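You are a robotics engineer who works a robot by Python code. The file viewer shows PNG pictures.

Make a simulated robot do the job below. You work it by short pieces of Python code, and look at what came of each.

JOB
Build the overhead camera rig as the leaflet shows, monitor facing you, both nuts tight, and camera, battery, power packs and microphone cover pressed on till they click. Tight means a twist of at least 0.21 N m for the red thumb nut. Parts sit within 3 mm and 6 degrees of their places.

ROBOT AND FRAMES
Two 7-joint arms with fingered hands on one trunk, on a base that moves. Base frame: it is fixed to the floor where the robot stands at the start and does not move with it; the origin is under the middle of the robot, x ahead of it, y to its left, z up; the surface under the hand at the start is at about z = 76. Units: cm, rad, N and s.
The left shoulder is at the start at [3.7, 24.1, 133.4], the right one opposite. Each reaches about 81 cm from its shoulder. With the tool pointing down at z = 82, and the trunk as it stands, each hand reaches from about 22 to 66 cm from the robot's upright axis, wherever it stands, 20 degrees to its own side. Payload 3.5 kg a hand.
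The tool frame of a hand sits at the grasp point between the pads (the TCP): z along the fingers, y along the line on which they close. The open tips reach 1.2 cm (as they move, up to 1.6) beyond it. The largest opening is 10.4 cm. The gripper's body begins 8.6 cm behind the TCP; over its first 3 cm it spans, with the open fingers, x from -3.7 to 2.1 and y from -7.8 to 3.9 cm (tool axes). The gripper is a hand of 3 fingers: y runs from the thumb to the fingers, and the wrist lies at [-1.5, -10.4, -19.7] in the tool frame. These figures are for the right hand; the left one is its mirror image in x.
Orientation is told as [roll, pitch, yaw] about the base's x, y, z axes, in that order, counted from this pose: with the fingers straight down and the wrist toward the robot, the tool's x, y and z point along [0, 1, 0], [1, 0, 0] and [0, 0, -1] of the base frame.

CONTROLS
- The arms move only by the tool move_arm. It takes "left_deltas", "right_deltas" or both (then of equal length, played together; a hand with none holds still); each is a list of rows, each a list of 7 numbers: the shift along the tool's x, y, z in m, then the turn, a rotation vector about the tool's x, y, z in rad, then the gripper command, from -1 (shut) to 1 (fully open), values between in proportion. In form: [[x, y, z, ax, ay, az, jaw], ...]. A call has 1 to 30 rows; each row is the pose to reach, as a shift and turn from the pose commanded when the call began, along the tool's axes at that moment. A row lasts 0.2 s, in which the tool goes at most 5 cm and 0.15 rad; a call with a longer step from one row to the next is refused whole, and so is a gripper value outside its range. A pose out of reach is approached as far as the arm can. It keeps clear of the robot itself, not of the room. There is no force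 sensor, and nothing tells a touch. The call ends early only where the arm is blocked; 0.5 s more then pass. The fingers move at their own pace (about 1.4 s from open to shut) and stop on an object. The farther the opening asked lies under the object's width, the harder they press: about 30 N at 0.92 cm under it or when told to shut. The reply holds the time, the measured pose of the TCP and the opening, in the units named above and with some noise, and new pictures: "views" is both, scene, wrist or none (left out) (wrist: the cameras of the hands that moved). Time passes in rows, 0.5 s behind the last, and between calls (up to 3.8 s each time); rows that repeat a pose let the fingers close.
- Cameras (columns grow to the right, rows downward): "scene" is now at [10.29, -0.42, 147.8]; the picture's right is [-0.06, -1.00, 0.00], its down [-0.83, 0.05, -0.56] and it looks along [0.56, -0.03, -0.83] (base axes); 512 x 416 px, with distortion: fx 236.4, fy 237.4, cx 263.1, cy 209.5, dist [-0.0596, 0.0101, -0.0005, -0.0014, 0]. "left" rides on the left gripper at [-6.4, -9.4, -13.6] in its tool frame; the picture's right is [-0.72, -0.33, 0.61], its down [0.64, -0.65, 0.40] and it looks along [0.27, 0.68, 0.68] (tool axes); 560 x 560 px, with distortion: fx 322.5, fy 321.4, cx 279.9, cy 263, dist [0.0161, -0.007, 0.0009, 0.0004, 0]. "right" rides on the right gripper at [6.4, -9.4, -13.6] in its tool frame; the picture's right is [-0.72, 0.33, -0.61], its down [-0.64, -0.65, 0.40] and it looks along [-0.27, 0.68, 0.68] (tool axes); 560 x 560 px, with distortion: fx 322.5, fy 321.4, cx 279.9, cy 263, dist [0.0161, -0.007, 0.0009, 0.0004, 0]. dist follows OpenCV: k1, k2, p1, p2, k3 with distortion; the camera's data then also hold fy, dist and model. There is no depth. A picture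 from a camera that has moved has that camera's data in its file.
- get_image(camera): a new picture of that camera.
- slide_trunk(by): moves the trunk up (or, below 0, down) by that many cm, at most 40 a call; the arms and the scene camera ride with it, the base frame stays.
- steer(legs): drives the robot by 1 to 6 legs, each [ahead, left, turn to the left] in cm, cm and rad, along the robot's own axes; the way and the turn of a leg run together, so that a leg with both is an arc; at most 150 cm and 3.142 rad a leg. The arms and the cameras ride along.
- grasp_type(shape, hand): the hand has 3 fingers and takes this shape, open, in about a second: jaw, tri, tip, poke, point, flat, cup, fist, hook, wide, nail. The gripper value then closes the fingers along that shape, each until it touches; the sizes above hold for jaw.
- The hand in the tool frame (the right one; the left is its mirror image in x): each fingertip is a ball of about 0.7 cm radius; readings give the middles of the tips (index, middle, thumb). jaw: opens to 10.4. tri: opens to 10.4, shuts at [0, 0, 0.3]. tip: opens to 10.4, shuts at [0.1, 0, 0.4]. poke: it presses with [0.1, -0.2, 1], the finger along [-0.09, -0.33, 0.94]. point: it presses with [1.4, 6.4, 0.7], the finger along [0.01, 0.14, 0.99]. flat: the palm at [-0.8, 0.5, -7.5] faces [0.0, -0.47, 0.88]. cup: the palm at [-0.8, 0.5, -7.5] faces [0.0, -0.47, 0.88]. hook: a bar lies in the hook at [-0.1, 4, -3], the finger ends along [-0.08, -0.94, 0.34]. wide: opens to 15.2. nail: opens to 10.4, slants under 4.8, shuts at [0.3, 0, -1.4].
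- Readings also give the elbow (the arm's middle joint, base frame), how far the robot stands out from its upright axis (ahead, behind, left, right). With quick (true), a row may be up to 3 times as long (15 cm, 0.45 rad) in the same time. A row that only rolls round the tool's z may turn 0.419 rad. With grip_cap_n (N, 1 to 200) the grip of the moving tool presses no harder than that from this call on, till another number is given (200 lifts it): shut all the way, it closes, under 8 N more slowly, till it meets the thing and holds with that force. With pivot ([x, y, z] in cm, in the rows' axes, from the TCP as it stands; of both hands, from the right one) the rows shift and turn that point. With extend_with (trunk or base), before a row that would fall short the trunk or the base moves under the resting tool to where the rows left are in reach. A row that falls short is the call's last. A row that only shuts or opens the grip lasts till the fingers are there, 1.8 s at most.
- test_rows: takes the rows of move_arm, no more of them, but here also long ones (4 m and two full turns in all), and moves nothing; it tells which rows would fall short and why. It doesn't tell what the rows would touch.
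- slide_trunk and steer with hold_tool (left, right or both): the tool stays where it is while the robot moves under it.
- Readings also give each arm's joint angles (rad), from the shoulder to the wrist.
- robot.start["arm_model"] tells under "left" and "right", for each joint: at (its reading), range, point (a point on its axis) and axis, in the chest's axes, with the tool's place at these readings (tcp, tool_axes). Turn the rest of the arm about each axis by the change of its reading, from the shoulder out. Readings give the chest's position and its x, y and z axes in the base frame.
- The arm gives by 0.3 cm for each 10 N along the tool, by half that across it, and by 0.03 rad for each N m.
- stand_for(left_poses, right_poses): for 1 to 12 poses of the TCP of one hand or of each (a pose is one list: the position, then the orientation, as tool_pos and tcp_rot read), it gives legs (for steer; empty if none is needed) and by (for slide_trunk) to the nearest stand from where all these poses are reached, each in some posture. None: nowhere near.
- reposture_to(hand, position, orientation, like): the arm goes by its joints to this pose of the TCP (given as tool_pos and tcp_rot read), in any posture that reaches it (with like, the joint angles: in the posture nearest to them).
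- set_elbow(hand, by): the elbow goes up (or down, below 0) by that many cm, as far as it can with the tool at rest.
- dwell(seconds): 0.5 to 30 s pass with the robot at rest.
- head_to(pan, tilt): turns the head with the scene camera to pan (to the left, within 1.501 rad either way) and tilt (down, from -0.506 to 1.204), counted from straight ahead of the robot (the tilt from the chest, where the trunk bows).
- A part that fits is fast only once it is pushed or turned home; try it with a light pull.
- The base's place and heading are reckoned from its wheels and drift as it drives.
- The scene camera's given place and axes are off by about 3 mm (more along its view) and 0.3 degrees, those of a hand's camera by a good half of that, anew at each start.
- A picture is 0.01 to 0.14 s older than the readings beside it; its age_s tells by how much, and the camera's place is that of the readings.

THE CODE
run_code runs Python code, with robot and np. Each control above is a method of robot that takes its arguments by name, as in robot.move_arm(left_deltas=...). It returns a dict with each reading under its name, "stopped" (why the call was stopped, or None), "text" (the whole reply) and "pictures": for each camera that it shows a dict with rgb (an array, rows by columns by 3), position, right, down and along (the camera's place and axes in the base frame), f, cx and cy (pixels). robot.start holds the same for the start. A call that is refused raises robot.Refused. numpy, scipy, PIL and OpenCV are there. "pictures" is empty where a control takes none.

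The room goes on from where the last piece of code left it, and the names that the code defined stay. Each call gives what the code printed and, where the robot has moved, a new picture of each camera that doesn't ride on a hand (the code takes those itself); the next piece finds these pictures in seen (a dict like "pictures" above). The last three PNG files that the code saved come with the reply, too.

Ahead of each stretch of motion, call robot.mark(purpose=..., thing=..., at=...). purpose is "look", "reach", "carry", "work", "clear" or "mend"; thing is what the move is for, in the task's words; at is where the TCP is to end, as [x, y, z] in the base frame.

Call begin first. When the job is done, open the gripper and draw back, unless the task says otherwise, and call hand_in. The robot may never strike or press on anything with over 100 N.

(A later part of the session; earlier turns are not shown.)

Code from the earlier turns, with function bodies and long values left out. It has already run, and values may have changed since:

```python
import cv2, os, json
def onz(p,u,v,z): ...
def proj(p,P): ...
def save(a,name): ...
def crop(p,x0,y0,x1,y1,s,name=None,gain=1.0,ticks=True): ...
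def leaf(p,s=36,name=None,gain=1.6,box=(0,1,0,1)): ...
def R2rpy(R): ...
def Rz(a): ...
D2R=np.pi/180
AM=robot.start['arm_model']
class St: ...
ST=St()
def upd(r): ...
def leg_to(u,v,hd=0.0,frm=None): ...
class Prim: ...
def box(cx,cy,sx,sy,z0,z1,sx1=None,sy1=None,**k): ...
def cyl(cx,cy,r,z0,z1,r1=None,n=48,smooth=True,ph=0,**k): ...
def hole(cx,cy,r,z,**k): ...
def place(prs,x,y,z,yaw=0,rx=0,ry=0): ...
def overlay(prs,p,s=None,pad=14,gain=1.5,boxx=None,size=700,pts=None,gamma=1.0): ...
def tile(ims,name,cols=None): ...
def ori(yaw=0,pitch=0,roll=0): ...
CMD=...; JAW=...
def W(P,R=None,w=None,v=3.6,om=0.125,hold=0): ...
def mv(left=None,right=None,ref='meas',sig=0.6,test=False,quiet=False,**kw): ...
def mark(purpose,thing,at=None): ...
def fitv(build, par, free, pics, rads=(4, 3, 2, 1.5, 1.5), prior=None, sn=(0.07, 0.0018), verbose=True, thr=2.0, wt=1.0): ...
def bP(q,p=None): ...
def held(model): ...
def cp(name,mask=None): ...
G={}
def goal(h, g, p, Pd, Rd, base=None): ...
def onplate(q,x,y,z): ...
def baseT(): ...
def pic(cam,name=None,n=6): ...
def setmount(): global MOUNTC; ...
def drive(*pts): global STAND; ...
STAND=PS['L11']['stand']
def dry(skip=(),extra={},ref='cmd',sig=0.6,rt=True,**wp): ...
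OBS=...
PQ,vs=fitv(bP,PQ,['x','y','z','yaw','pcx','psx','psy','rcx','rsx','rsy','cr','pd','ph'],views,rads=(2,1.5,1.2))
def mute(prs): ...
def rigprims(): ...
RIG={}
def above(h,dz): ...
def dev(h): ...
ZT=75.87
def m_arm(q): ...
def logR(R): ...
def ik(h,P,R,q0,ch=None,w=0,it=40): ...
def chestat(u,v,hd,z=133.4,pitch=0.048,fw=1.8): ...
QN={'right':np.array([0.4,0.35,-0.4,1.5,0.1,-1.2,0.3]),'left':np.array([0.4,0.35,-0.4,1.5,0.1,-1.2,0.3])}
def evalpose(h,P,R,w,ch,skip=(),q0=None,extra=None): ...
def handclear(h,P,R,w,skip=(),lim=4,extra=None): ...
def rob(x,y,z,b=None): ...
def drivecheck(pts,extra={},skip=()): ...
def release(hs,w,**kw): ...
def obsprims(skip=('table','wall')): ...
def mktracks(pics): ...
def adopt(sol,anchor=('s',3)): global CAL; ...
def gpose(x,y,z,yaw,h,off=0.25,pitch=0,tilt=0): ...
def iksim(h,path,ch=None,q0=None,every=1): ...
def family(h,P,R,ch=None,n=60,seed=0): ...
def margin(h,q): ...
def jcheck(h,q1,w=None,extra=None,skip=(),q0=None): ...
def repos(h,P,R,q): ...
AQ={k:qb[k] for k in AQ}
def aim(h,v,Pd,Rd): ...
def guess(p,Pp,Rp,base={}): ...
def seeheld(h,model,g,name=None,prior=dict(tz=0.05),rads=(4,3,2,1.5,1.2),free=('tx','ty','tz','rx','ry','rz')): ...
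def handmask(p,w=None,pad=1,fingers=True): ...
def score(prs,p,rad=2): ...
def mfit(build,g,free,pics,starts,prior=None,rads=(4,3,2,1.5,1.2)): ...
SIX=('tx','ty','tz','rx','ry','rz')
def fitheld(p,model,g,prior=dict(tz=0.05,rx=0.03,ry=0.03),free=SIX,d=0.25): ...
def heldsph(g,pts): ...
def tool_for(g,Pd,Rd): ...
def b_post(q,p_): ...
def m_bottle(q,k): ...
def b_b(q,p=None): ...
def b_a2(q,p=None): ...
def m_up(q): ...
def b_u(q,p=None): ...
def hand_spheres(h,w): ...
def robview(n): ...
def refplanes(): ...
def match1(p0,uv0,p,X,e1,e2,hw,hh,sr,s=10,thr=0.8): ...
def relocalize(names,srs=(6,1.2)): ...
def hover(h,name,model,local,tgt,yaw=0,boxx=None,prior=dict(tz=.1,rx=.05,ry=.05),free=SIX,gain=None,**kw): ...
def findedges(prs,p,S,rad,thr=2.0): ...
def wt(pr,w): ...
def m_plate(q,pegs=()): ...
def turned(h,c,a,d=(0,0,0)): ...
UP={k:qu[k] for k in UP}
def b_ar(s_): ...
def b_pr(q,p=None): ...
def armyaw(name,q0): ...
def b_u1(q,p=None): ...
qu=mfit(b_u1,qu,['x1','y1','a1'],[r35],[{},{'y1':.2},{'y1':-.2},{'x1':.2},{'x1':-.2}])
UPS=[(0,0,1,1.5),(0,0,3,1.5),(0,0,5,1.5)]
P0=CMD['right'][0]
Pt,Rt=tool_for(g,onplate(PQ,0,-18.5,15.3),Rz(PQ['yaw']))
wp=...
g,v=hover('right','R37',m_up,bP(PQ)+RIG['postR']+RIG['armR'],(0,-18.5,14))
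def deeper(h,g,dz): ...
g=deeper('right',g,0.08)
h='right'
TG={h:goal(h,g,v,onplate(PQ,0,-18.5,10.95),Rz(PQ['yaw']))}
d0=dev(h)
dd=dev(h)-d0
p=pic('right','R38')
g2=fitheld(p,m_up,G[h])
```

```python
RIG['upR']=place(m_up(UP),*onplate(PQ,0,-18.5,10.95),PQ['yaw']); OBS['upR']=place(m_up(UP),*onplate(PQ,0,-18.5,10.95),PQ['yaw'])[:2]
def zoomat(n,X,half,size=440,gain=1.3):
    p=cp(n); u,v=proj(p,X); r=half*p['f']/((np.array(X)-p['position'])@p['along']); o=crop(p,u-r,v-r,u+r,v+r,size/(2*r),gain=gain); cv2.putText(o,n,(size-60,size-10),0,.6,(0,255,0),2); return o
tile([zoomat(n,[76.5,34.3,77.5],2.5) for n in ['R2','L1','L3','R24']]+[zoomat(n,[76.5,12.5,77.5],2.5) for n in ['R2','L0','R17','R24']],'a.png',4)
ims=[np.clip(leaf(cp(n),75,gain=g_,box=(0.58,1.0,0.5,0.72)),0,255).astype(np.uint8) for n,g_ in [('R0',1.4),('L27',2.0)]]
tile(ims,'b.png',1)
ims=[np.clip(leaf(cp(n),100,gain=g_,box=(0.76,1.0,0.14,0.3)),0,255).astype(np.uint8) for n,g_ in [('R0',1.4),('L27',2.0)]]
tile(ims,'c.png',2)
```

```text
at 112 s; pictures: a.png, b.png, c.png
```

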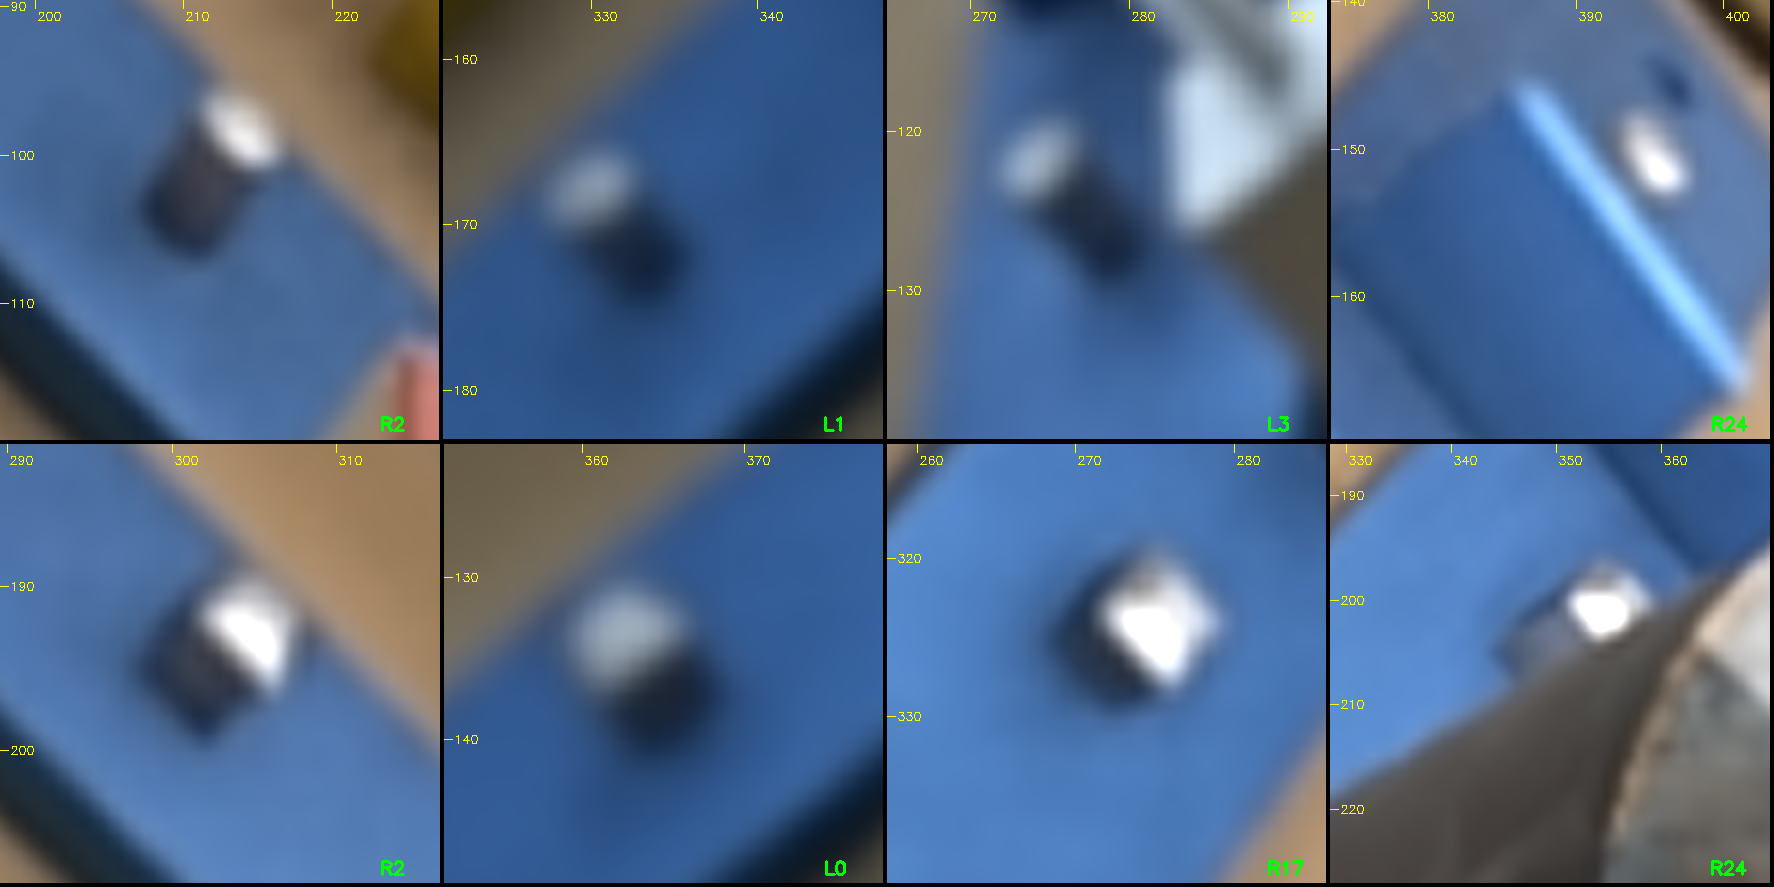

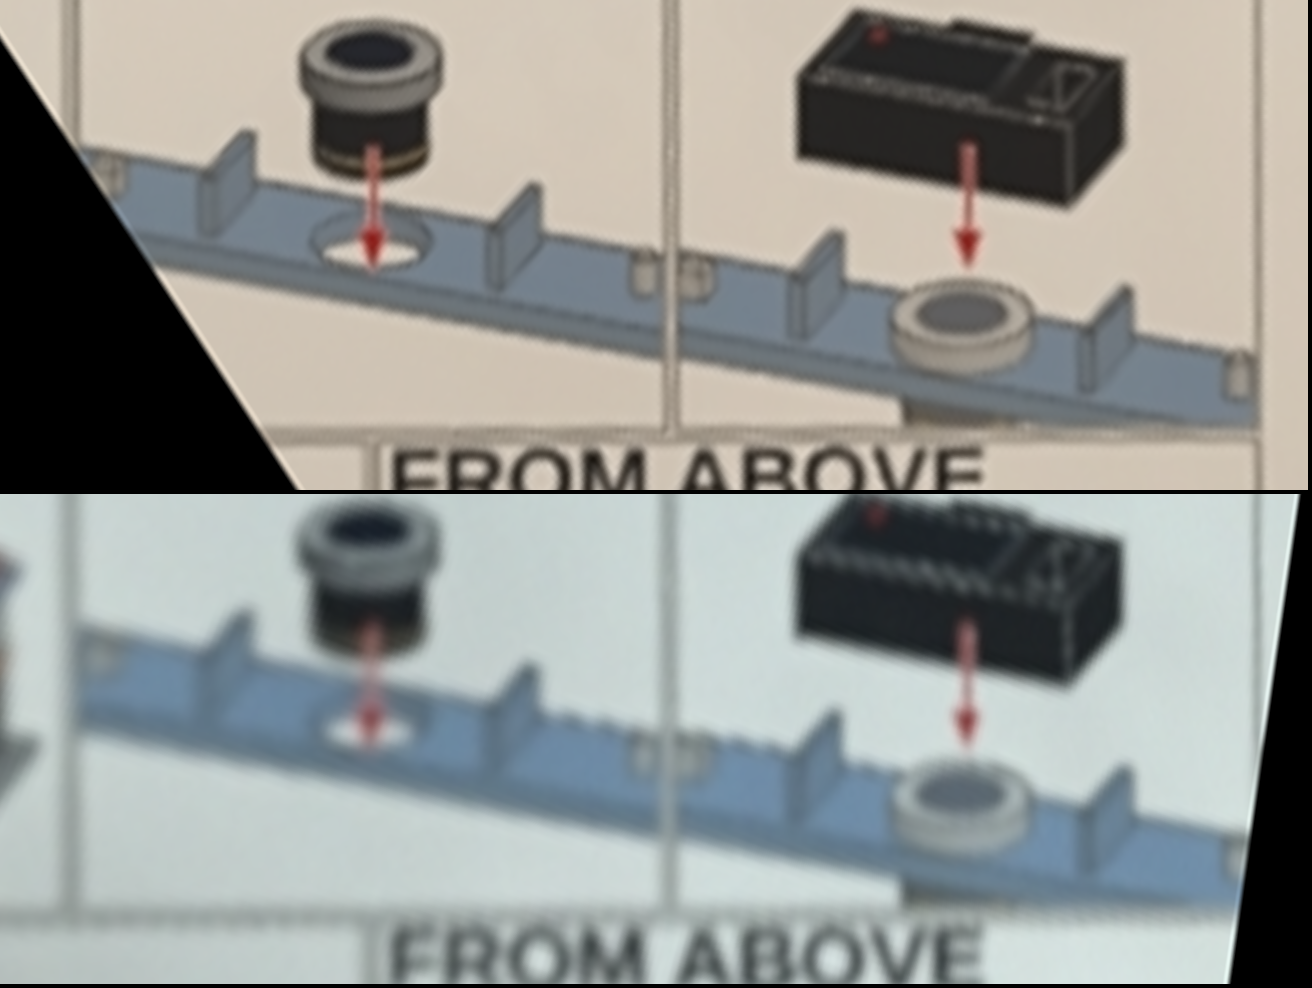

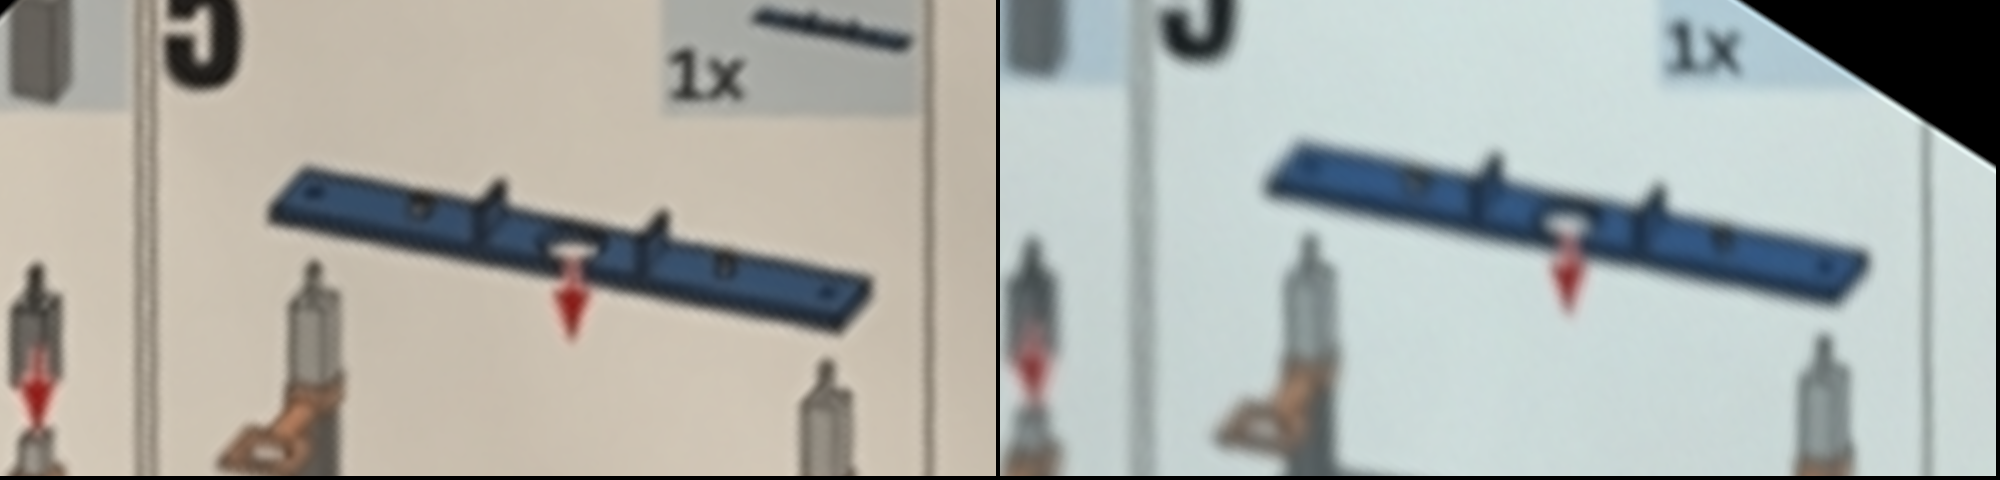

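```python
BQ=dict(Lb=41,Wb=5.6,t=1.1,hr=0.48,lr=2.1,fy=5.75,ft=0.5,fw=4.2,fh=2.4,qy=11,qs=1.0,qh=1.2,my=11,mr=0.4,mh=1.3)
def m_bridge(q):
    t=q['t']
    o=[box(0,0,q['Wb'],q['Lb'],0,t),hole(0,18.5,q['hr'],t,n=24),hole(0,-18.5,q['hr'],t,n=24),hole(0,0,q['lr'],t)]
    o+=[box(0,s*q['fy'],q['fw'],q['ft'],t,t+q['fh'],use='tv') for s in(1,-1)]
    o+=[wt(box(0,q['qy'],q['qs'],q['qs'],t,t+q['qh']),.5),wt(cyl(0,-q['my'],q['mr'],t,t+q['mh'],n=24),.5)]
    return o
def fixed(*ks): return mute([Prim(p.V[:p.n].copy(),p.V[p.n:].copy()) for k in ks for p in OBS[k]])
def b_br(q,p=None): return place(m_bridge(q),q['x'],q['y'],ZT,q['a'])+OCC
OCC=fixed('f300','up2','leaflet','b120','b135','monitor')
qbr=dict(BQ,x=76.4,y=23.35,a=np.pi+0.003)
pp=[handmask(cp(n),pad=3) for n in ['R2','L1','L3','L0','R17','R24','L2']]+[cp('S4'),cp('S17')]
qbr,vv=fitv(b_br,qbr,['x','y','a','Lb','Wb','t','lr'],pp,rads=(4,3,2),wt=0.3,verbose=False)
qbr,vv=fitv(b_br,qbr,['x','y','a']+list(BQ),pp,rads=(3,2,1.5),wt=0.3)
tile([overlay(b_br(qbr),p,size=620,gain=1.3) for p in vv[:6]],'a.png',3)
```

```text
fit: x=76.526(0.058), y=23.543(0.058), a=3.139(0.001), Lb=40.858(0.088), Wb=5.808(0.034), t=1.123(0.029), hr=0.436(0.051), lr=2.216(0.058), fy=5.765(0.039), ft=0.241(0.077), fw=4.023(0.092), fh=2.350(0.045), qy=10.828(0.131), qs=1.144(0.192), qh=1.209(0.169), my=11.137(0.169), mr=0.335(0.128), mh=1.221(0.164) | rms 0.08 n 2493
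    R2 [ 0.002 -0.001 -0.008] [ 0.3  0.1 -0.1]
    L1 [-0.001 -0.012  0.015] [-0.1 -0.1 -0.7]
    L3 [0.013 0.035 0.026] [-2.5  0.7  0.7]
    L0 [-0.013  0.012  0.003] [-0.6 -0.5 -0.2]
    R17 [-0.019  0.037 -0.017] [-1.4 -0.6  0. ]
    R24 [-0.075 -0.002  0.004] [-0.2 -1.5 -0. ]
    L2 [-0.013  0.018  0.023] [-1.2 -0.9  0.1]
    S4 [-0.009  0.002  0.002] [-0.1 -0.6 -0.1]
    S17 [ 0.001 -0.003 -0.001] [ 0.2  0.  -0.1]
at 112 s; pictures: a.png
```

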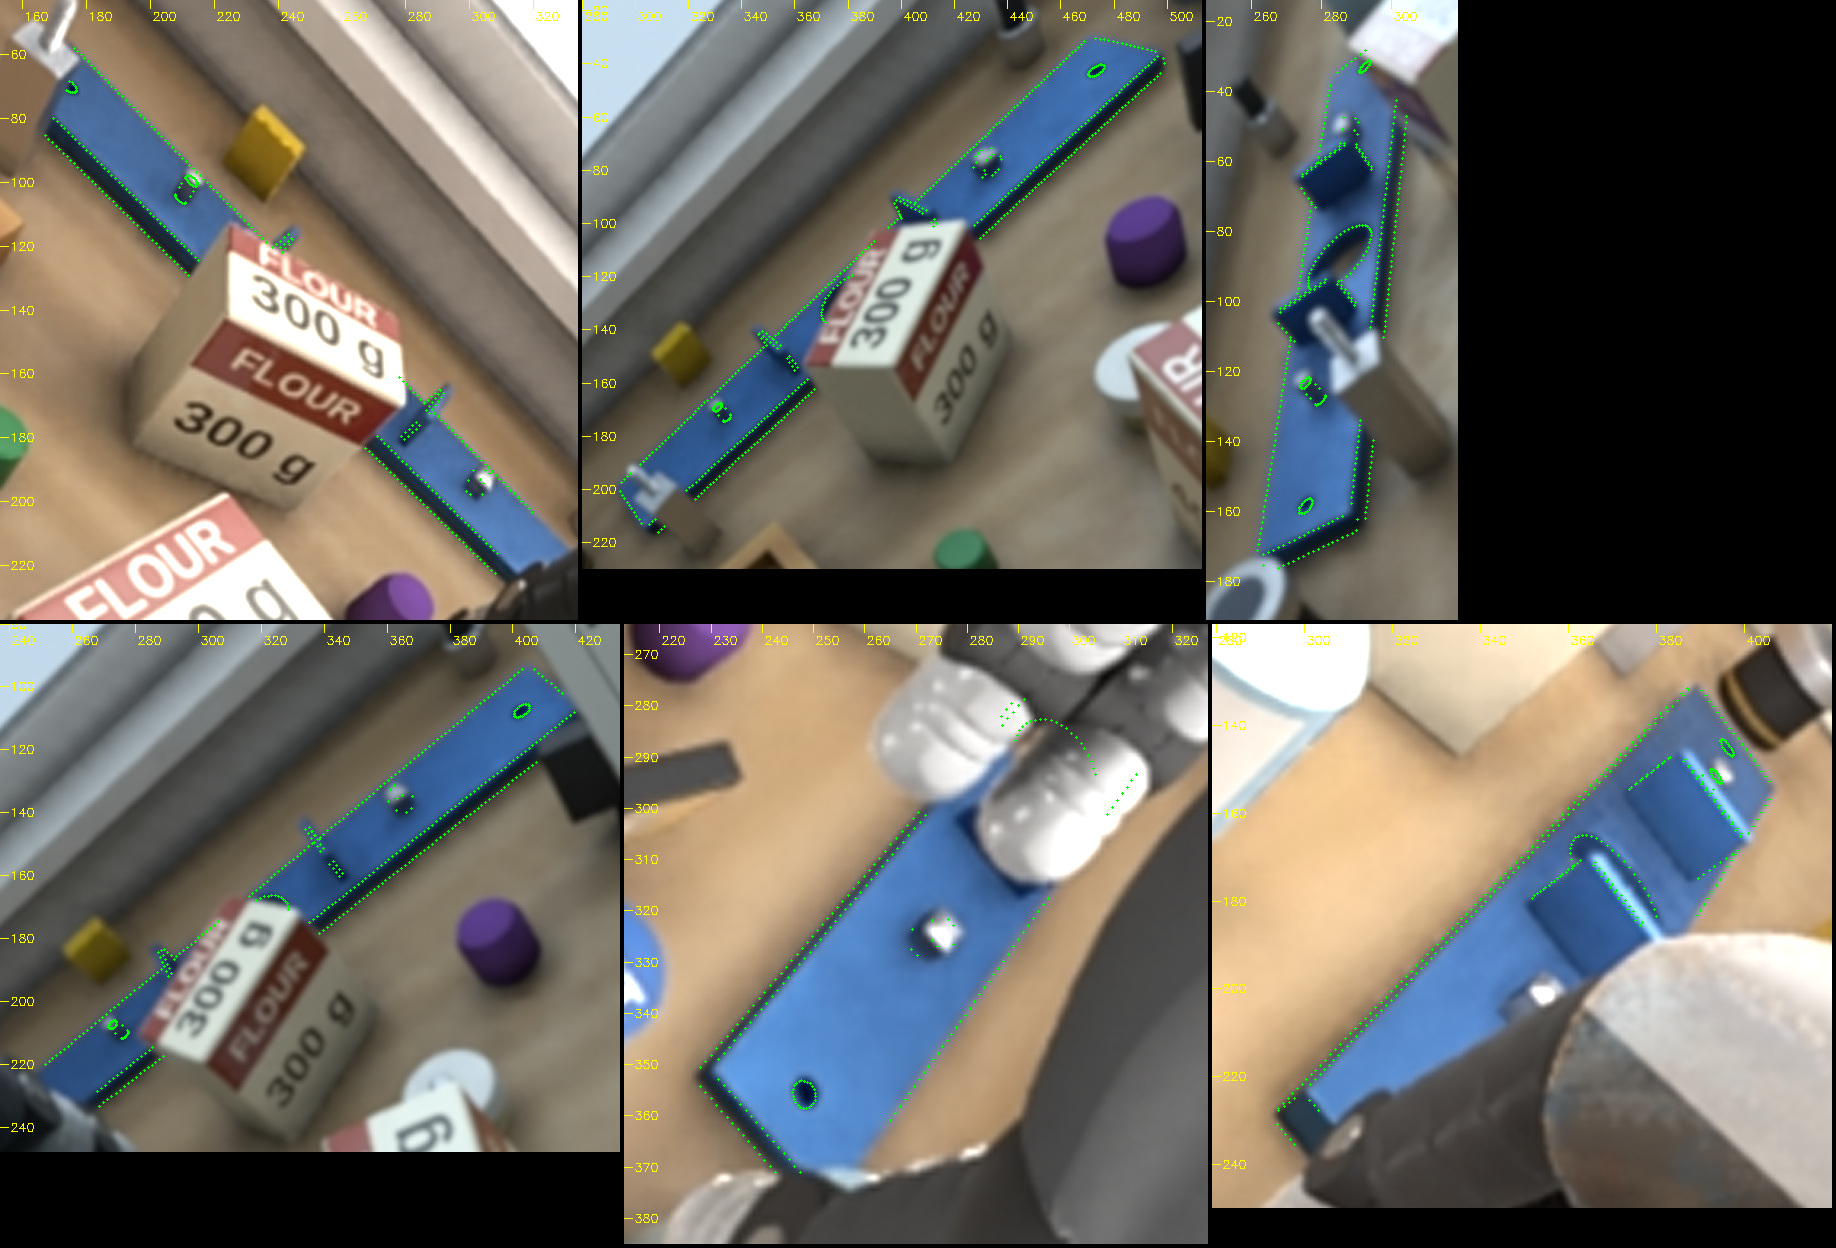

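```python
import inspect
print(list(OBS.items())[:4]); print(OBS['up2'],OBS['bridge'],OBS['upR'],OBS['leaflet'])
print(CMD,JAW,baseT(),STAND)
print(qu); print(qbr); print(UP); print(UPS); print(G)
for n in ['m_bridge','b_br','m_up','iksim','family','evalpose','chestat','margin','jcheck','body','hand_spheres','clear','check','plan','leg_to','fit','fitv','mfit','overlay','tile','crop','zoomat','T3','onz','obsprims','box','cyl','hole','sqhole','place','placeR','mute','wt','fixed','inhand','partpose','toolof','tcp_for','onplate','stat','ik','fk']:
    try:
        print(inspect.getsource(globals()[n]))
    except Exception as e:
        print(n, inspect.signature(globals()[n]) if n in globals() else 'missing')
```

```text
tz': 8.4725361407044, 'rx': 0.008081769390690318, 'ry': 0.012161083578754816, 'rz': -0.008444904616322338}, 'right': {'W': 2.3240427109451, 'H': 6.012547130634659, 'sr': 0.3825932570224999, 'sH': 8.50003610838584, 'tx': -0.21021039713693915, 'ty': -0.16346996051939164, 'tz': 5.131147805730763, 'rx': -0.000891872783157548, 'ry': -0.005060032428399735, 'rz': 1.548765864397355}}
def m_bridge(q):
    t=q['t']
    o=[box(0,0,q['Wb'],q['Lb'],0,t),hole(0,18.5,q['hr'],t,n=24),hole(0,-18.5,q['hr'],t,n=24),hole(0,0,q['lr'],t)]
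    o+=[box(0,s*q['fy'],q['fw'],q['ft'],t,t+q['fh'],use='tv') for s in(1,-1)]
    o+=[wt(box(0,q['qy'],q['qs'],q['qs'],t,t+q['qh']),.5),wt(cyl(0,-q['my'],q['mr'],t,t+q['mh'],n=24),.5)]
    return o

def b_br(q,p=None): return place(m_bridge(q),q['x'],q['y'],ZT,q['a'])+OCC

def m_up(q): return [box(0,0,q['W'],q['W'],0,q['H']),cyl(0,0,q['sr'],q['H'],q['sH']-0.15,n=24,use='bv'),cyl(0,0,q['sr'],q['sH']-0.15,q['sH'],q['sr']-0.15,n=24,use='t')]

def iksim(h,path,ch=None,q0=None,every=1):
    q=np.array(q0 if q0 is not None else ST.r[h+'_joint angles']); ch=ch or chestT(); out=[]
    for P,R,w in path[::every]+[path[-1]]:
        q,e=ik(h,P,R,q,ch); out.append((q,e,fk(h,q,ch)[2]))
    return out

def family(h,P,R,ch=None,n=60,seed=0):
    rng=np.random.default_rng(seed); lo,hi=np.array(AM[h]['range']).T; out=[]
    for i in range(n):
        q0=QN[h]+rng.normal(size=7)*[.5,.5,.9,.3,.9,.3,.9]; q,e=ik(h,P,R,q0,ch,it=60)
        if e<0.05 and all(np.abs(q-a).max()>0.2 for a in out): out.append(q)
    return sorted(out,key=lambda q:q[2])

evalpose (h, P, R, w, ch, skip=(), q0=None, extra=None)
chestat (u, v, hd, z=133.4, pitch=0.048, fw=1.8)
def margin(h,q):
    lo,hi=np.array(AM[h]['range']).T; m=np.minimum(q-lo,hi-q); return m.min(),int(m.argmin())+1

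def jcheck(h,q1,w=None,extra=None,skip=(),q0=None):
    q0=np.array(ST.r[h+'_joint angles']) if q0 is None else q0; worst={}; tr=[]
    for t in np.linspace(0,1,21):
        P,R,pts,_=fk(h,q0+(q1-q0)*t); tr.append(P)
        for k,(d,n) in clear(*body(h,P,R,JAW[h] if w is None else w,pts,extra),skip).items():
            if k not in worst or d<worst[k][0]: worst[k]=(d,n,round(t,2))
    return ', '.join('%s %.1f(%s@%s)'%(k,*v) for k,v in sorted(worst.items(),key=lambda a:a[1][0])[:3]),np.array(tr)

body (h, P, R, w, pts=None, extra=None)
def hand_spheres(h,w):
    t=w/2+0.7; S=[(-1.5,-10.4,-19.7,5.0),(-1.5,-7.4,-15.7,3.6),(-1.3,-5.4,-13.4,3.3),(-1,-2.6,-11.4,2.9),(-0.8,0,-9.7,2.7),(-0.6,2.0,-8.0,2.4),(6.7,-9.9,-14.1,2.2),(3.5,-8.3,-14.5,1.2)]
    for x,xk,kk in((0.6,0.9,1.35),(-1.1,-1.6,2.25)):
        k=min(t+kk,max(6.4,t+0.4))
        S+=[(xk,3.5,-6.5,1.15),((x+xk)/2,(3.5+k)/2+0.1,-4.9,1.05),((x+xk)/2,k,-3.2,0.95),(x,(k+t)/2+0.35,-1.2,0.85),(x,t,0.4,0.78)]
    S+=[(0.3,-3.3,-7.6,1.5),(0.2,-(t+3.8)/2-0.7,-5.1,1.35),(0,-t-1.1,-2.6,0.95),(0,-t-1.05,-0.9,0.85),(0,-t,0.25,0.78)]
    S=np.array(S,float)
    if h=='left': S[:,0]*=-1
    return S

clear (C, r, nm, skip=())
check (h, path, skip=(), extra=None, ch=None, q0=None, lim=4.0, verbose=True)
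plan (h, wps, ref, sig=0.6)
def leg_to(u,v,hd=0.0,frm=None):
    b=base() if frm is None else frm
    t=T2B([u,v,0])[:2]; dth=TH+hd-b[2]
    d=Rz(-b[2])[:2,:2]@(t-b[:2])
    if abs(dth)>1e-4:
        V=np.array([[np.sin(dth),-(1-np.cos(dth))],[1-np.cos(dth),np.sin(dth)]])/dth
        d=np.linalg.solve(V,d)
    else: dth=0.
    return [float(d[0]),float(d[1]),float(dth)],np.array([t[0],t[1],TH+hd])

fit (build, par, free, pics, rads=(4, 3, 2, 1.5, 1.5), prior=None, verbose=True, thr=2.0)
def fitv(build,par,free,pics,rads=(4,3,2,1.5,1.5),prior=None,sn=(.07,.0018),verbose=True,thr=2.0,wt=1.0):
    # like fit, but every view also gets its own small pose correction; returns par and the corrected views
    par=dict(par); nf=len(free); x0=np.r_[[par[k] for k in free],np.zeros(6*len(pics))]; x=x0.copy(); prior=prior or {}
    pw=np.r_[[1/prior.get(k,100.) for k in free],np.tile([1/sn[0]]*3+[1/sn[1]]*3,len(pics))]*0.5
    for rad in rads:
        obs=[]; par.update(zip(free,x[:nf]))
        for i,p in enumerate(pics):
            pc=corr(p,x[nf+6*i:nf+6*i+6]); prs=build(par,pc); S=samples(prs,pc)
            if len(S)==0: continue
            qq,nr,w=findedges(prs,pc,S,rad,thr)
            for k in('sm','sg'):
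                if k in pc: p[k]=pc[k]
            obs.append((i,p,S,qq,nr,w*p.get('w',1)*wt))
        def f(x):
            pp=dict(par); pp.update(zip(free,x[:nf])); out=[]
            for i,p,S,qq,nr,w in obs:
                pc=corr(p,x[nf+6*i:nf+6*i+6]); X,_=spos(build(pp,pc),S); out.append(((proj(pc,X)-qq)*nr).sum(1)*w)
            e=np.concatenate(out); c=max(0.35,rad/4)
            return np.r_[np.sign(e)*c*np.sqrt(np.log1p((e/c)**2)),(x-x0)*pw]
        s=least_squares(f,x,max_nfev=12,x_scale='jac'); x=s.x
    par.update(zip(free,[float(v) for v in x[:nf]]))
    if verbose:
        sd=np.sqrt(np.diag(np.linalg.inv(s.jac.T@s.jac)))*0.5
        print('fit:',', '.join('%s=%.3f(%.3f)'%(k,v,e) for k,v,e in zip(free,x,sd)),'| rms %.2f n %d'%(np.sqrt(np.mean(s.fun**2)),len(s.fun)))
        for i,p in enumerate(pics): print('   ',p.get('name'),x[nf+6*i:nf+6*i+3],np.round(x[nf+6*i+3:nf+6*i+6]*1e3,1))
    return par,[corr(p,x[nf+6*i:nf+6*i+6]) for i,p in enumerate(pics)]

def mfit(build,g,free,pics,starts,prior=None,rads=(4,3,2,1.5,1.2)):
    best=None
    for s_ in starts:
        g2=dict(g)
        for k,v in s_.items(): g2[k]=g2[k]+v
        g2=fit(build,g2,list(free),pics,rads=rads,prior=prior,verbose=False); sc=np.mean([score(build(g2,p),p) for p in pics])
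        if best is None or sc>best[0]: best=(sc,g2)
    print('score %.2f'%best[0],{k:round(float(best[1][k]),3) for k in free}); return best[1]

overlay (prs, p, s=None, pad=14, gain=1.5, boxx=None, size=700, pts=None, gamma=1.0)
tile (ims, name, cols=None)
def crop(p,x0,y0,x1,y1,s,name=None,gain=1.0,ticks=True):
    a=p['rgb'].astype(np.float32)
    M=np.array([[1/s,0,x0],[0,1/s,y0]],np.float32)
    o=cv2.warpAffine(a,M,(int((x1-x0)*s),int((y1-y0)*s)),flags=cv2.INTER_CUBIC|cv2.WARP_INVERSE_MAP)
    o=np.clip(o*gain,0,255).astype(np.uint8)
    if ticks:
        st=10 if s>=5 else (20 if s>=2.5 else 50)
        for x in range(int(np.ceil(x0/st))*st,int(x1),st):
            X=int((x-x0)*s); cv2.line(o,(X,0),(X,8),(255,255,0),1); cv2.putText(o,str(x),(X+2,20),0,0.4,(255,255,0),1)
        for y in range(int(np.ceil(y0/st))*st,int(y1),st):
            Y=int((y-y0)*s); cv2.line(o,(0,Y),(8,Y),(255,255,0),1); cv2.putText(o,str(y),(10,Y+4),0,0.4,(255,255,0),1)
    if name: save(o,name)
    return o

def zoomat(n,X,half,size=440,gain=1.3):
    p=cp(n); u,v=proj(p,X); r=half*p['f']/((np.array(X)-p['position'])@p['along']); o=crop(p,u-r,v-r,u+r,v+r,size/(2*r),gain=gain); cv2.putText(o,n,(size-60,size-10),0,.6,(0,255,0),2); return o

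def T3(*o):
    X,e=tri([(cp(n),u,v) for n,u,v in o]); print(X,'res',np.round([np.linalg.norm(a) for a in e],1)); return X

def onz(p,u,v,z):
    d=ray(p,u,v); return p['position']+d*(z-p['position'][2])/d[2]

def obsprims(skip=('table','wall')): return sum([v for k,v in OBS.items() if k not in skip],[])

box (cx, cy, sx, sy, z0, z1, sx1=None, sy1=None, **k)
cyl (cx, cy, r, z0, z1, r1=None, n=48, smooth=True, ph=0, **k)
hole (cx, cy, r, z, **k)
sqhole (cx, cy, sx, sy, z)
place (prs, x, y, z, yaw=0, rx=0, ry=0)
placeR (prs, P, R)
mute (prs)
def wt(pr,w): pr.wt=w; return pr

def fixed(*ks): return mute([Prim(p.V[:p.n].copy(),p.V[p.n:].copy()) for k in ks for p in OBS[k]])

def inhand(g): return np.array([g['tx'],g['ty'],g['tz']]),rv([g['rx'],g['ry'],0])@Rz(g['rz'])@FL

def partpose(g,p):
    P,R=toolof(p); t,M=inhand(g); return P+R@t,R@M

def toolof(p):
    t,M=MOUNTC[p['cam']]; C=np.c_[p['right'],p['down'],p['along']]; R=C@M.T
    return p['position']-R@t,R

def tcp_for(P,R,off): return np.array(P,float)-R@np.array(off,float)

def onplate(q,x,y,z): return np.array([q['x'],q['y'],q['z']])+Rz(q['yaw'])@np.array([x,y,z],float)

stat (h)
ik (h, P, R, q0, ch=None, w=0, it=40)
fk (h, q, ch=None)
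at 112 s; pictures: none, as the robot has not moved
```

```python
np.set_printoptions(precision=2,suppress=True,linewidth=160)
print(CMD,JAW,baseT(),STAND)
r3=lambda d:{k:round(float(v),3) for k,v in d.items()}
print(r3(qu)); print(r3(qbr)); print(r3(UP)); print(np.array(UPS)); print(r3(PQ))
for k,v in OBS.items():
    V=np.vstack([p.V for p in v]); print(k,V.min(0),V.max(0))
print(ST.r.keys())
print(QN)
print(ST.r['left_joint angles'],ST.r['right_joint angles'],AM['right']['range'],AM['left']['range'])
```

```text
{'left': (array([ 28.5 , -16.94, 101.9 ]), array([[-0.5 ,  0.87,  0.  ],
       [ 0.87,  0.5 , -0.  ],
       [-0.  ,  0.  , -1.  ]])), 'right': (array([ 52.86, -82.87,  93.17]), array([[-1.  ,  0.05, -0.  ],
       [ 0.05,  1.  ,  0.  ],
       [ 0.  ,  0.  , -1.  ]]))} {'left': 4.8, 'right': 0.8} [  5.83 -51.34   0.52] ('s', 33)
{'W': 2.324, 'H': 6.013, 'sr': 0.383, 'sH': 8.5, 'x1': 55.832, 'y1': -37.477, 'a1': 0.268, 'x2': 70.048, 'y2': 41.154, 'a2': 0.162}
{'Lb': 40.858, 'Wb': 5.808, 't': 1.123, 'hr': 0.436, 'lr': 2.216, 'fy': 5.765, 'ft': 0.241, 'fw': 4.023, 'fh': 2.35, 'qy': 10.828, 'qs': 1.144, 'qh': 1.209, 'my': 11.137, 'mr': 0.335, 'mh': 1.221, 'x': 76.526, 'y': 23.543, 'a': 3.139}
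{'W': 2.324, 'H': 6.013, 'sr': 0.383, 'sH': 8.5}
[[0.  0.  1.  1.5]
 [0.  0.  3.  1.5]
 [0.  0.  5.  1.5]]
{'x': 53.031, 'y': -64.542, 'z': 77.158, 'yaw': -0.003, 'pcx': -5.52, 'psx': 19.821, 'psy': 42.965, 'pt': 1.0, 'rcx': -4.0, 'rsx': 14.231, 'rsy': 19.039, 'cr': 4.726, 'pd': 18.5, 'pw': 1.6, 'ph': 3.0, 'pch': 0.2}
table [ 34. -88.  72.] [ 89.  103.   75.9]
wall [  87.4 -250.     0. ] [102.5 250.  250. ]
leaflet [ 38.  -32.7  75.9] [ 56.4    9.65 102.4 ]
b60 [ 46.95 -39.55  76.  ] [ 51.45 -35.05  83.2 ]
b180 [ 61.05 -37.55  76.  ] [ 65.55 -33.05  92.  ]
b90 [ 80.25 -49.55  76.  ] [ 84.75 -45.05  85.6 ]
b135 [74.78 -5.08 76.  ] [79.28 -0.58 88.75]
b120 [64.6  -7.05 76.  ] [69.1  -2.55 89.9 ]
f200 [ 69.66 -41.81  75.9 ] [ 78.74 -34.79  82.7 ]
f300 [60.95 19.97 75.9 ] [69.65 30.43 84.9 ]
f400 [40.55 17.69 75.9 ] [50.65 24.91 87.2 ]
tray [37.05 36.6  75.9 ] [64.55 72.6  78.8 ]
card [69.48 60.   75.9 ] [ 88.   99.  101.3]
plate [ 37.55 -86.    75.9 ] [ 57.45 -43.    77.2 ]
up2 [68.71 39.82 75.87] [71.38 42.49 84.22]
nut1 [ 40.1 -38.6  75.9] [ 43.5 -35.2  77.4]
nut2 [40.6 27.9 75.9] [44.  31.3 77.4]
lamp1 [ 79.5 -27.8  75.9] [ 83.9 -23.4  79.5]
lamp2 [53.4 17.  75.9] [57.8 21.4 79.5]
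pk1 [ 81.1 -17.4  75.9] [ 83.5 -15.   78.3]
pk2 [53.3 29.8 75.9] [55.7 32.2 78.3]
lens [74.  48.3 75.9] [79.  53.3 80.5]
batt [84.2 32.2 75.9] [85.4 35.4 79.6]
mic [82.8  3.2 75.9] [85.   5.4 80.8]
cover [60.9 11.9 75.9] [64.1 15.1 79.3]
bridge [73.7  2.9 75.9] [79.3 43.9 79.5]
monitor [63.18  0.42 75.87] [67.82  7.58 81.87]
camera [ 61.6  -57.19  75.9 ] [ 69.4  -45.41  79.5 ]
postL [ 51.93 -47.19  77.16] [ 54.23 -44.89  91.16]
postR [ 51.83 -84.19  77.16] [ 54.13 -81.89  91.16]
armL [ 42.18 -48.4   86.16] [ 54.46 -43.63  88.11]
armR [ 42.08 -85.4   86.16] [ 54.36 -80.63  88.11]
upR [ 51.82 -84.21  88.11] [ 54.15 -81.88  96.46]
dict_keys(['stopped', 'text', 'time_s', 'left_tool_pos', 'left_tcp_rot', 'left_width', 'left_shape', 'left_fingertips', 'left_joint angles', 'left_elbow', 'right_tool_pos', 'right_tcp_rot', 'right_width', 'right_shape', 'right_fingertips', 'right_joint angles', 'right_elbow', "right joints allow a turn about the tool's z of", 'trunk travel left (down, up)', 'robot x, y, heading', 'stands out', 'chest position', 'chest axes', 'head pan, tilt', 'pictures'])
{'right': array([ 0.4 ,  0.35, -0.4 ,  1.5 ,  0.1 , -1.2 ,  0.3 ]), 'left': array([ 0.4 ,  0.35, -0.4 ,  1.5 ,  0.1 , -1.2 ,  0.3 ])}
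[0.087, 0.309, -0.311, 2.433, 0.061, -1.761, 0.449] [-0.419, 0.775, 0.641, 1.59, 1.529, -1.51, -1.442] [[-1.15192, 2.96706], [-0.40143, 2.56563], [-2.56563, 2.56563], [0.03491, 2.51327], [-2.86234, 2.86234], [-2.00713, 2.00713], [-3.00197, 3.00197]] [[-1.15192, 2.96706], [-0.40143, 2.56563], [-2.56563, 2.56563], [0.03491, 2.51327], [-2.86234, 2.86234], [-2.00713, 2.00713], [-3.00197, 3.00197]]
at 112 s; pictures: none, as the robot has not moved
```

```python
b=baseT()
P0,R0=CMD['right']
Pc=rob(31,-45,109.5); Rc=ori(b[2]+25*D2R)
print(Pc)
JAW_=dict(JAW); JAW['right']=4.6
wr=[W(P0+[0,0,6.5],R0,4.6),W(Pc,Rc,4.6)]
dry(right=wr,skip=('upR',))
JAW.update(JAW_)
# left at up2
ch=chestat(12.5,20,0)
Pg,Rg=gpose(qu['x2'],qu['y2'],ZT+5.3,qu['a2'],'left')
print(evalpose('left',Pg,Rg,4.6,ch,skip=('up2',)))
for v in(20,24,28):
  for hd in(55,65,75):
    ch=chestat(12.5,v,hd*D2R)
    print(v,hd,evalpose('right',np.array([76.5,23.5,ZT+3.2]),ori(np.pi/2),13,ch,skip=('bridge',)))
```

```text
[ 54.97 -75.22 109.5 ]
right n 8 end [ 54.97 -75.22 109.5 ] rpy [ 0.   0.  54.5] ikerr 0.00 q [-0.42  0.87  0.84  2.17  1.38 -1.48 -0.35] elb [ 28. -95. 116.] | postR 2.8(thumb@0)
arm-arm 36.1
every row is in reach
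{'q': array([ 0.55,  0.11, -0.37,  0.96, -0.05, -0.83,  0.55]), 'clr': np.float64(16.40013317743944), 'what': 'f300', 'marg': np.float64(0.5100654686729458), 'elb': array([ 33.11,  46.29, 108.2 ])}
20 55 {'q': array([ 0.29,  0.86, -0.42,  0.79,  1.86, -0.83, -1.49]), 'clr': np.float64(6.56893043714714), 'what': 'leaflet', 'marg': np.float64(0.7551577195274372), 'elb': array([ 56.76,   2.9 , 113.92])}
20 65 {'q': array([-0.12,  0.96, -0.15,  0.93,  2.05, -0.75, -1.53]), 'clr': np.float64(8.376094823738526), 'what': 'leaflet', 'marg': np.float64(0.8148735622940513), 'elb': array([ 58.02,   2.77, 115.46])}
20 75 {'q': array([-0.21,  1.29, -0.9 ,  0.97,  0.36,  0.61,  0.84]), 'clr': np.float64(10.898882088064278), 'what': 'wall', 'marg': np.float64(0.9364664341758432), 'elb': array([ 63.83,   9.16, 122.61])}
24 55 {'q': array([ 0.19,  0.9 , -0.36,  0.8 ,  1.94, -0.85, -1.57]), 'clr': np.float64(6.842881760913971), 'what': 'leaflet', 'marg': np.float64(0.7695259658914803), 'elb': array([ 56.38,   4.57, 114.4 ])}
24 65 {'q': array([-0.24,  0.94, -0.01,  0.91,  2.06, -0.81, -1.62]), 'clr': np.float64(7.992246001945918), 'what': 'leaflet', 'marg': np.float64(0.802136128872498), 'elb': array([ 57.08,   4.92, 115.51])}
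24 75 {'q': array([-0.48,  1.23, -0.57,  0.93,  0.21,  0.67,  0.88]), 'clr': np.float64(10.895718595019952), 'what': 'wall', 'marg': np.float64(0.6686446716444543), 'elb': array([ 62.66,  10.56, 122.07])}
28 55 {'q': array([ 0.12,  0.96, -0.38,  0.79,  2.09, -0.86, -1.68]), 'clr': np.float64(7.5765453577346875), 'what': 'leaflet', 'marg': np.float64(0.7509508614873547), 'elb': array([ 56.38,   6.7 , 115.39])}
28 65 {'q': array([-0.29,  0.84,  0.29,  0.87,  1.85, -0.97, -1.67]), 'clr': np.float64(5.8711568963892455), 'what': 'leaflet', 'marg': np.float64(0.8319901034734148), 'elb': array([ 54.99,   7.99, 113.89])}
28 75 {'q': array([-0.49,  1.23, -0.71,  0.85,  0.41,  0.78,  0.75]), 'clr': np.float64(10.895630790437076), 'what': 'wall', 'marg': np.float64(0.663506692677994), 'elb': array([ 62.53,  14.23, 122.09])}
at 112 s; pictures: scene
```

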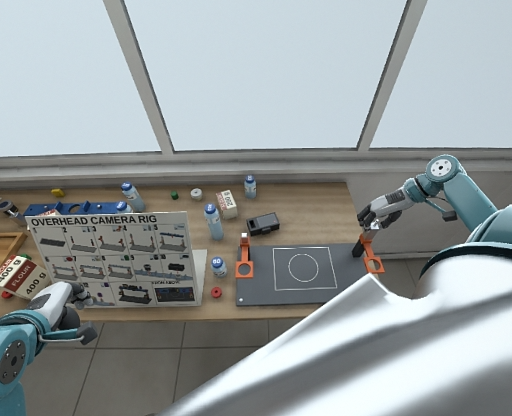

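```python
mark('clear','upper post',Pc)
release(['right'],4.6)
mv(right=wr,ref='cmd')
print(drivecheck([(12.5,20,0)]))
print(drivecheck([(8,-20,0.1),(12.5,20,0)]))
print(leg_to(12.5,20,0))
```

```text
right t=113.5 [ 52.86 -82.79  93.07] rpy [ 0.29 -0.46 87.22] dev [-0.    0.09 -0.1 ] drot(mrad) [4. 3. 0.] w 4.57 elb [ 26. -94. 114.] q [-0.42  0.77  0.64  1.59  1.52 -1.51 -1.44]
right t=115.5 [ 54.95 -75.15 109.52] rpy [-0.17 -0.11 54.39] dev [-0.02  0.07  0.02] drot(mrad) [-0. -4. -2.] w 4.6 elb [ 28. -95. 116.] q [-0.41  0.86  0.84  2.17  1.37 -1.5  -0.35]
drive: max u 12.5 right/leaflet 8.5(finger)
8.533800525096682
drive: max u 12.5 left/leaflet 4.2(finger), right/leaflet 8.5(finger)
4.1731105195458635
([24.90524625343871, 68.03249333045117, -0.515260040544844], array([16.66, 15.37, -0.16]))
at 116 s; pictures: scene
```

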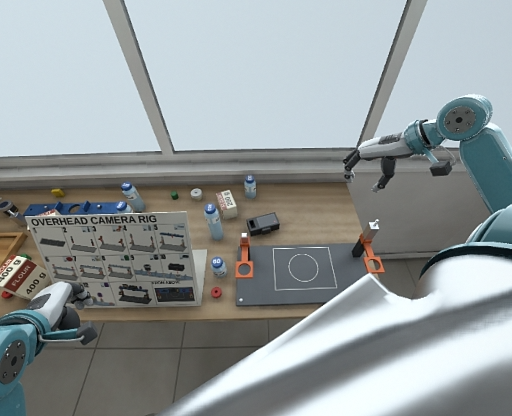

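```python
mark('reach','upper post',Pg)
drive((12.5,20,0))
upd(robot.head_to(pan=0.1,tilt=0.85))
pic('scene','S40'); pic('left','L40'); pic('right','R40')
relocalize(['S40','L40','R40'])
print(baseT())
tile([overlay(obsprims(),cp(n),boxx=(0,0,560,560) if n[0]!='S' else (60,60,460,360),size=800,gain=1.1) for n in['S40','L40','R40']],'a.png')
```

```text
t 119.8 baseT [12.79 19.84] -0.0027 chest [ 14.49  19.95 133.36] out [43.4, 24.0, 38.9, 56.5]
  left T [ 49.74  39.11 101.74] rpyT(deg) [-0.06 -0.06  0.19] w 4.69 elb [ 20.22  52.11 104.29] q [0.087, 0.309, -0.311, 2.433, 0.061, -1.761, 0.449]
  right T [ 43.78 -24.51 109.55] rpyT(deg) [-0.06  0.06 24.71] w 4.6 elb [ 10.13 -28.15 116.2 ] q [-0.408, 0.859, 0.84, 2.169, 1.372, -1.496, -0.349]
reloc [-0.17 -0.35  0.  ] n [103  12  43] of 169 med 0.05
reloc [ 0.    0.01 -0.  ] n [112  12  45] of 169 med 0.05
base [12.63 19.52  0.  ]
[12.63 19.52  0.  ]
at 121 s; pictures: scene
```

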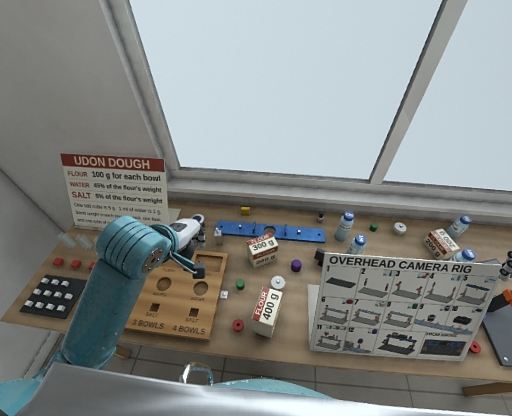

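View a.png

```text
The path a.png is not an absolute path, it should start with `/`. Maybe you meant /a.png?
```

```python
import os
print(os.getcwd())
tile([overlay(obsprims(),cp(n),boxx=(0,0,560,560),size=900,gain=1.2) for n in['L40','R40']],'a.png')
```

```text
/workdir/runs/start0
at 121 s; pictures: a.png
```

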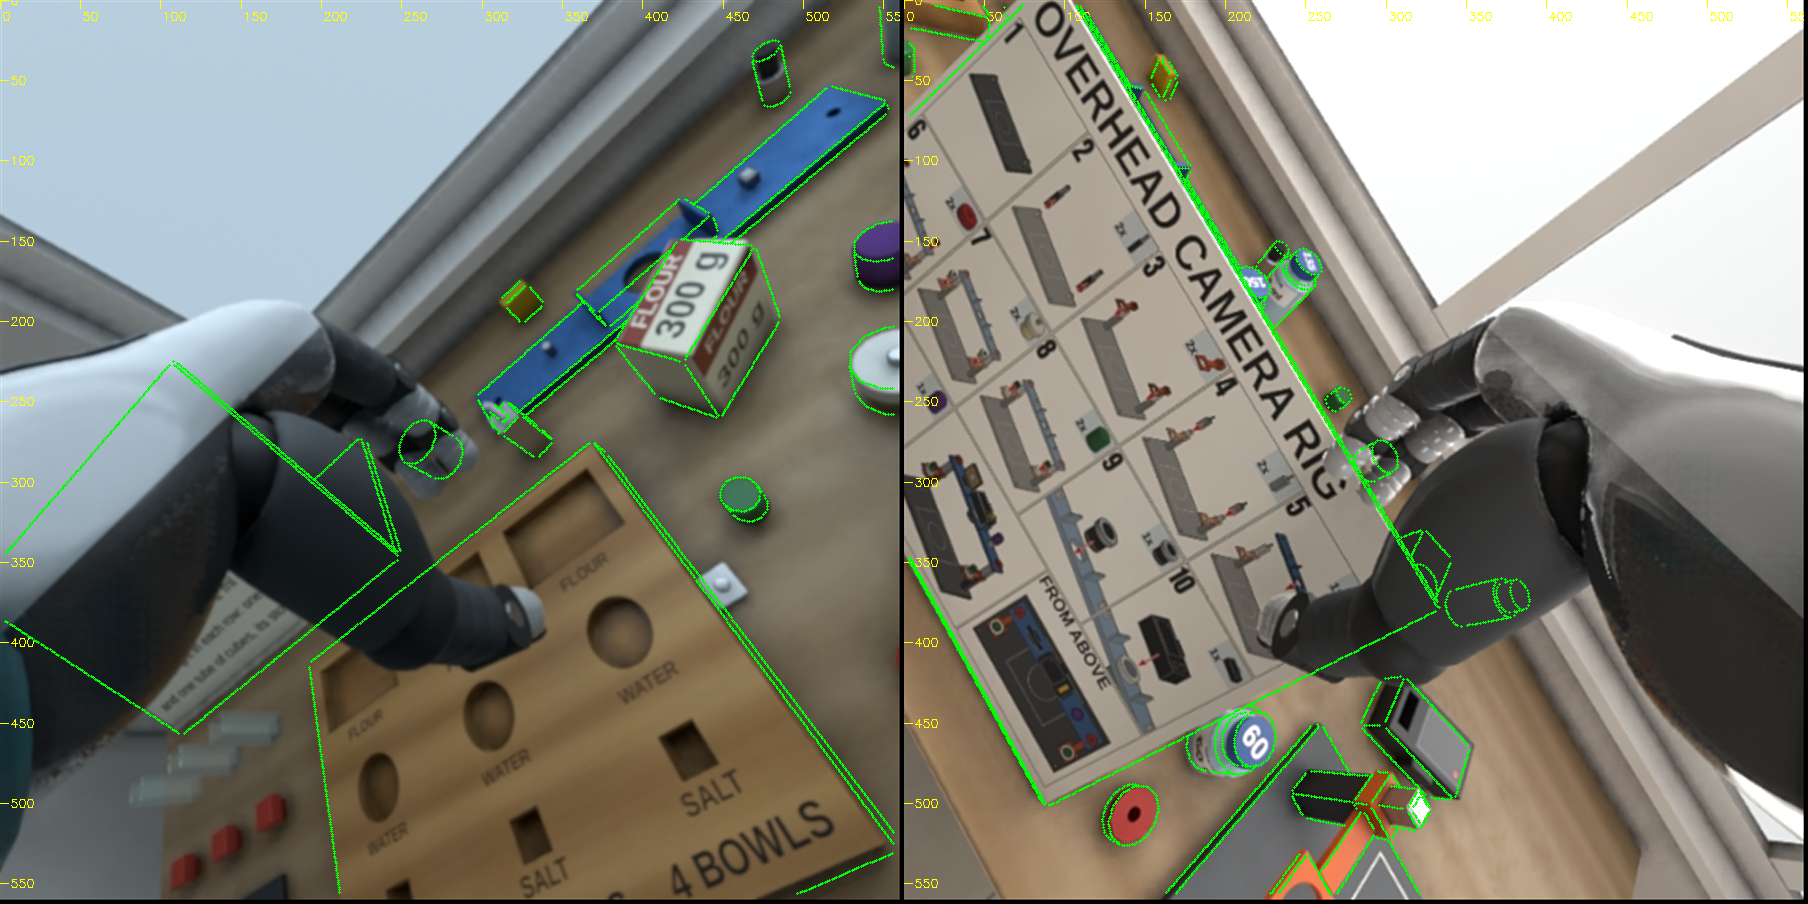

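```python
p=cp('L40'); s=cp('S40')
tile([crop(p,280,220,370,310,8,gain=1.5),crop(p,410,320,500,410,8,gain=1.5),crop(s,195,215,285,335,6,gain=1.3)],'a.png')
print(onz(p,450,365,ZT+0.5), onz(s,224,295,ZT+.5))
```

```text
[50.79 35.72 76.37] [50.69 35.58 76.37]
at 121 s; pictures: a.png
```

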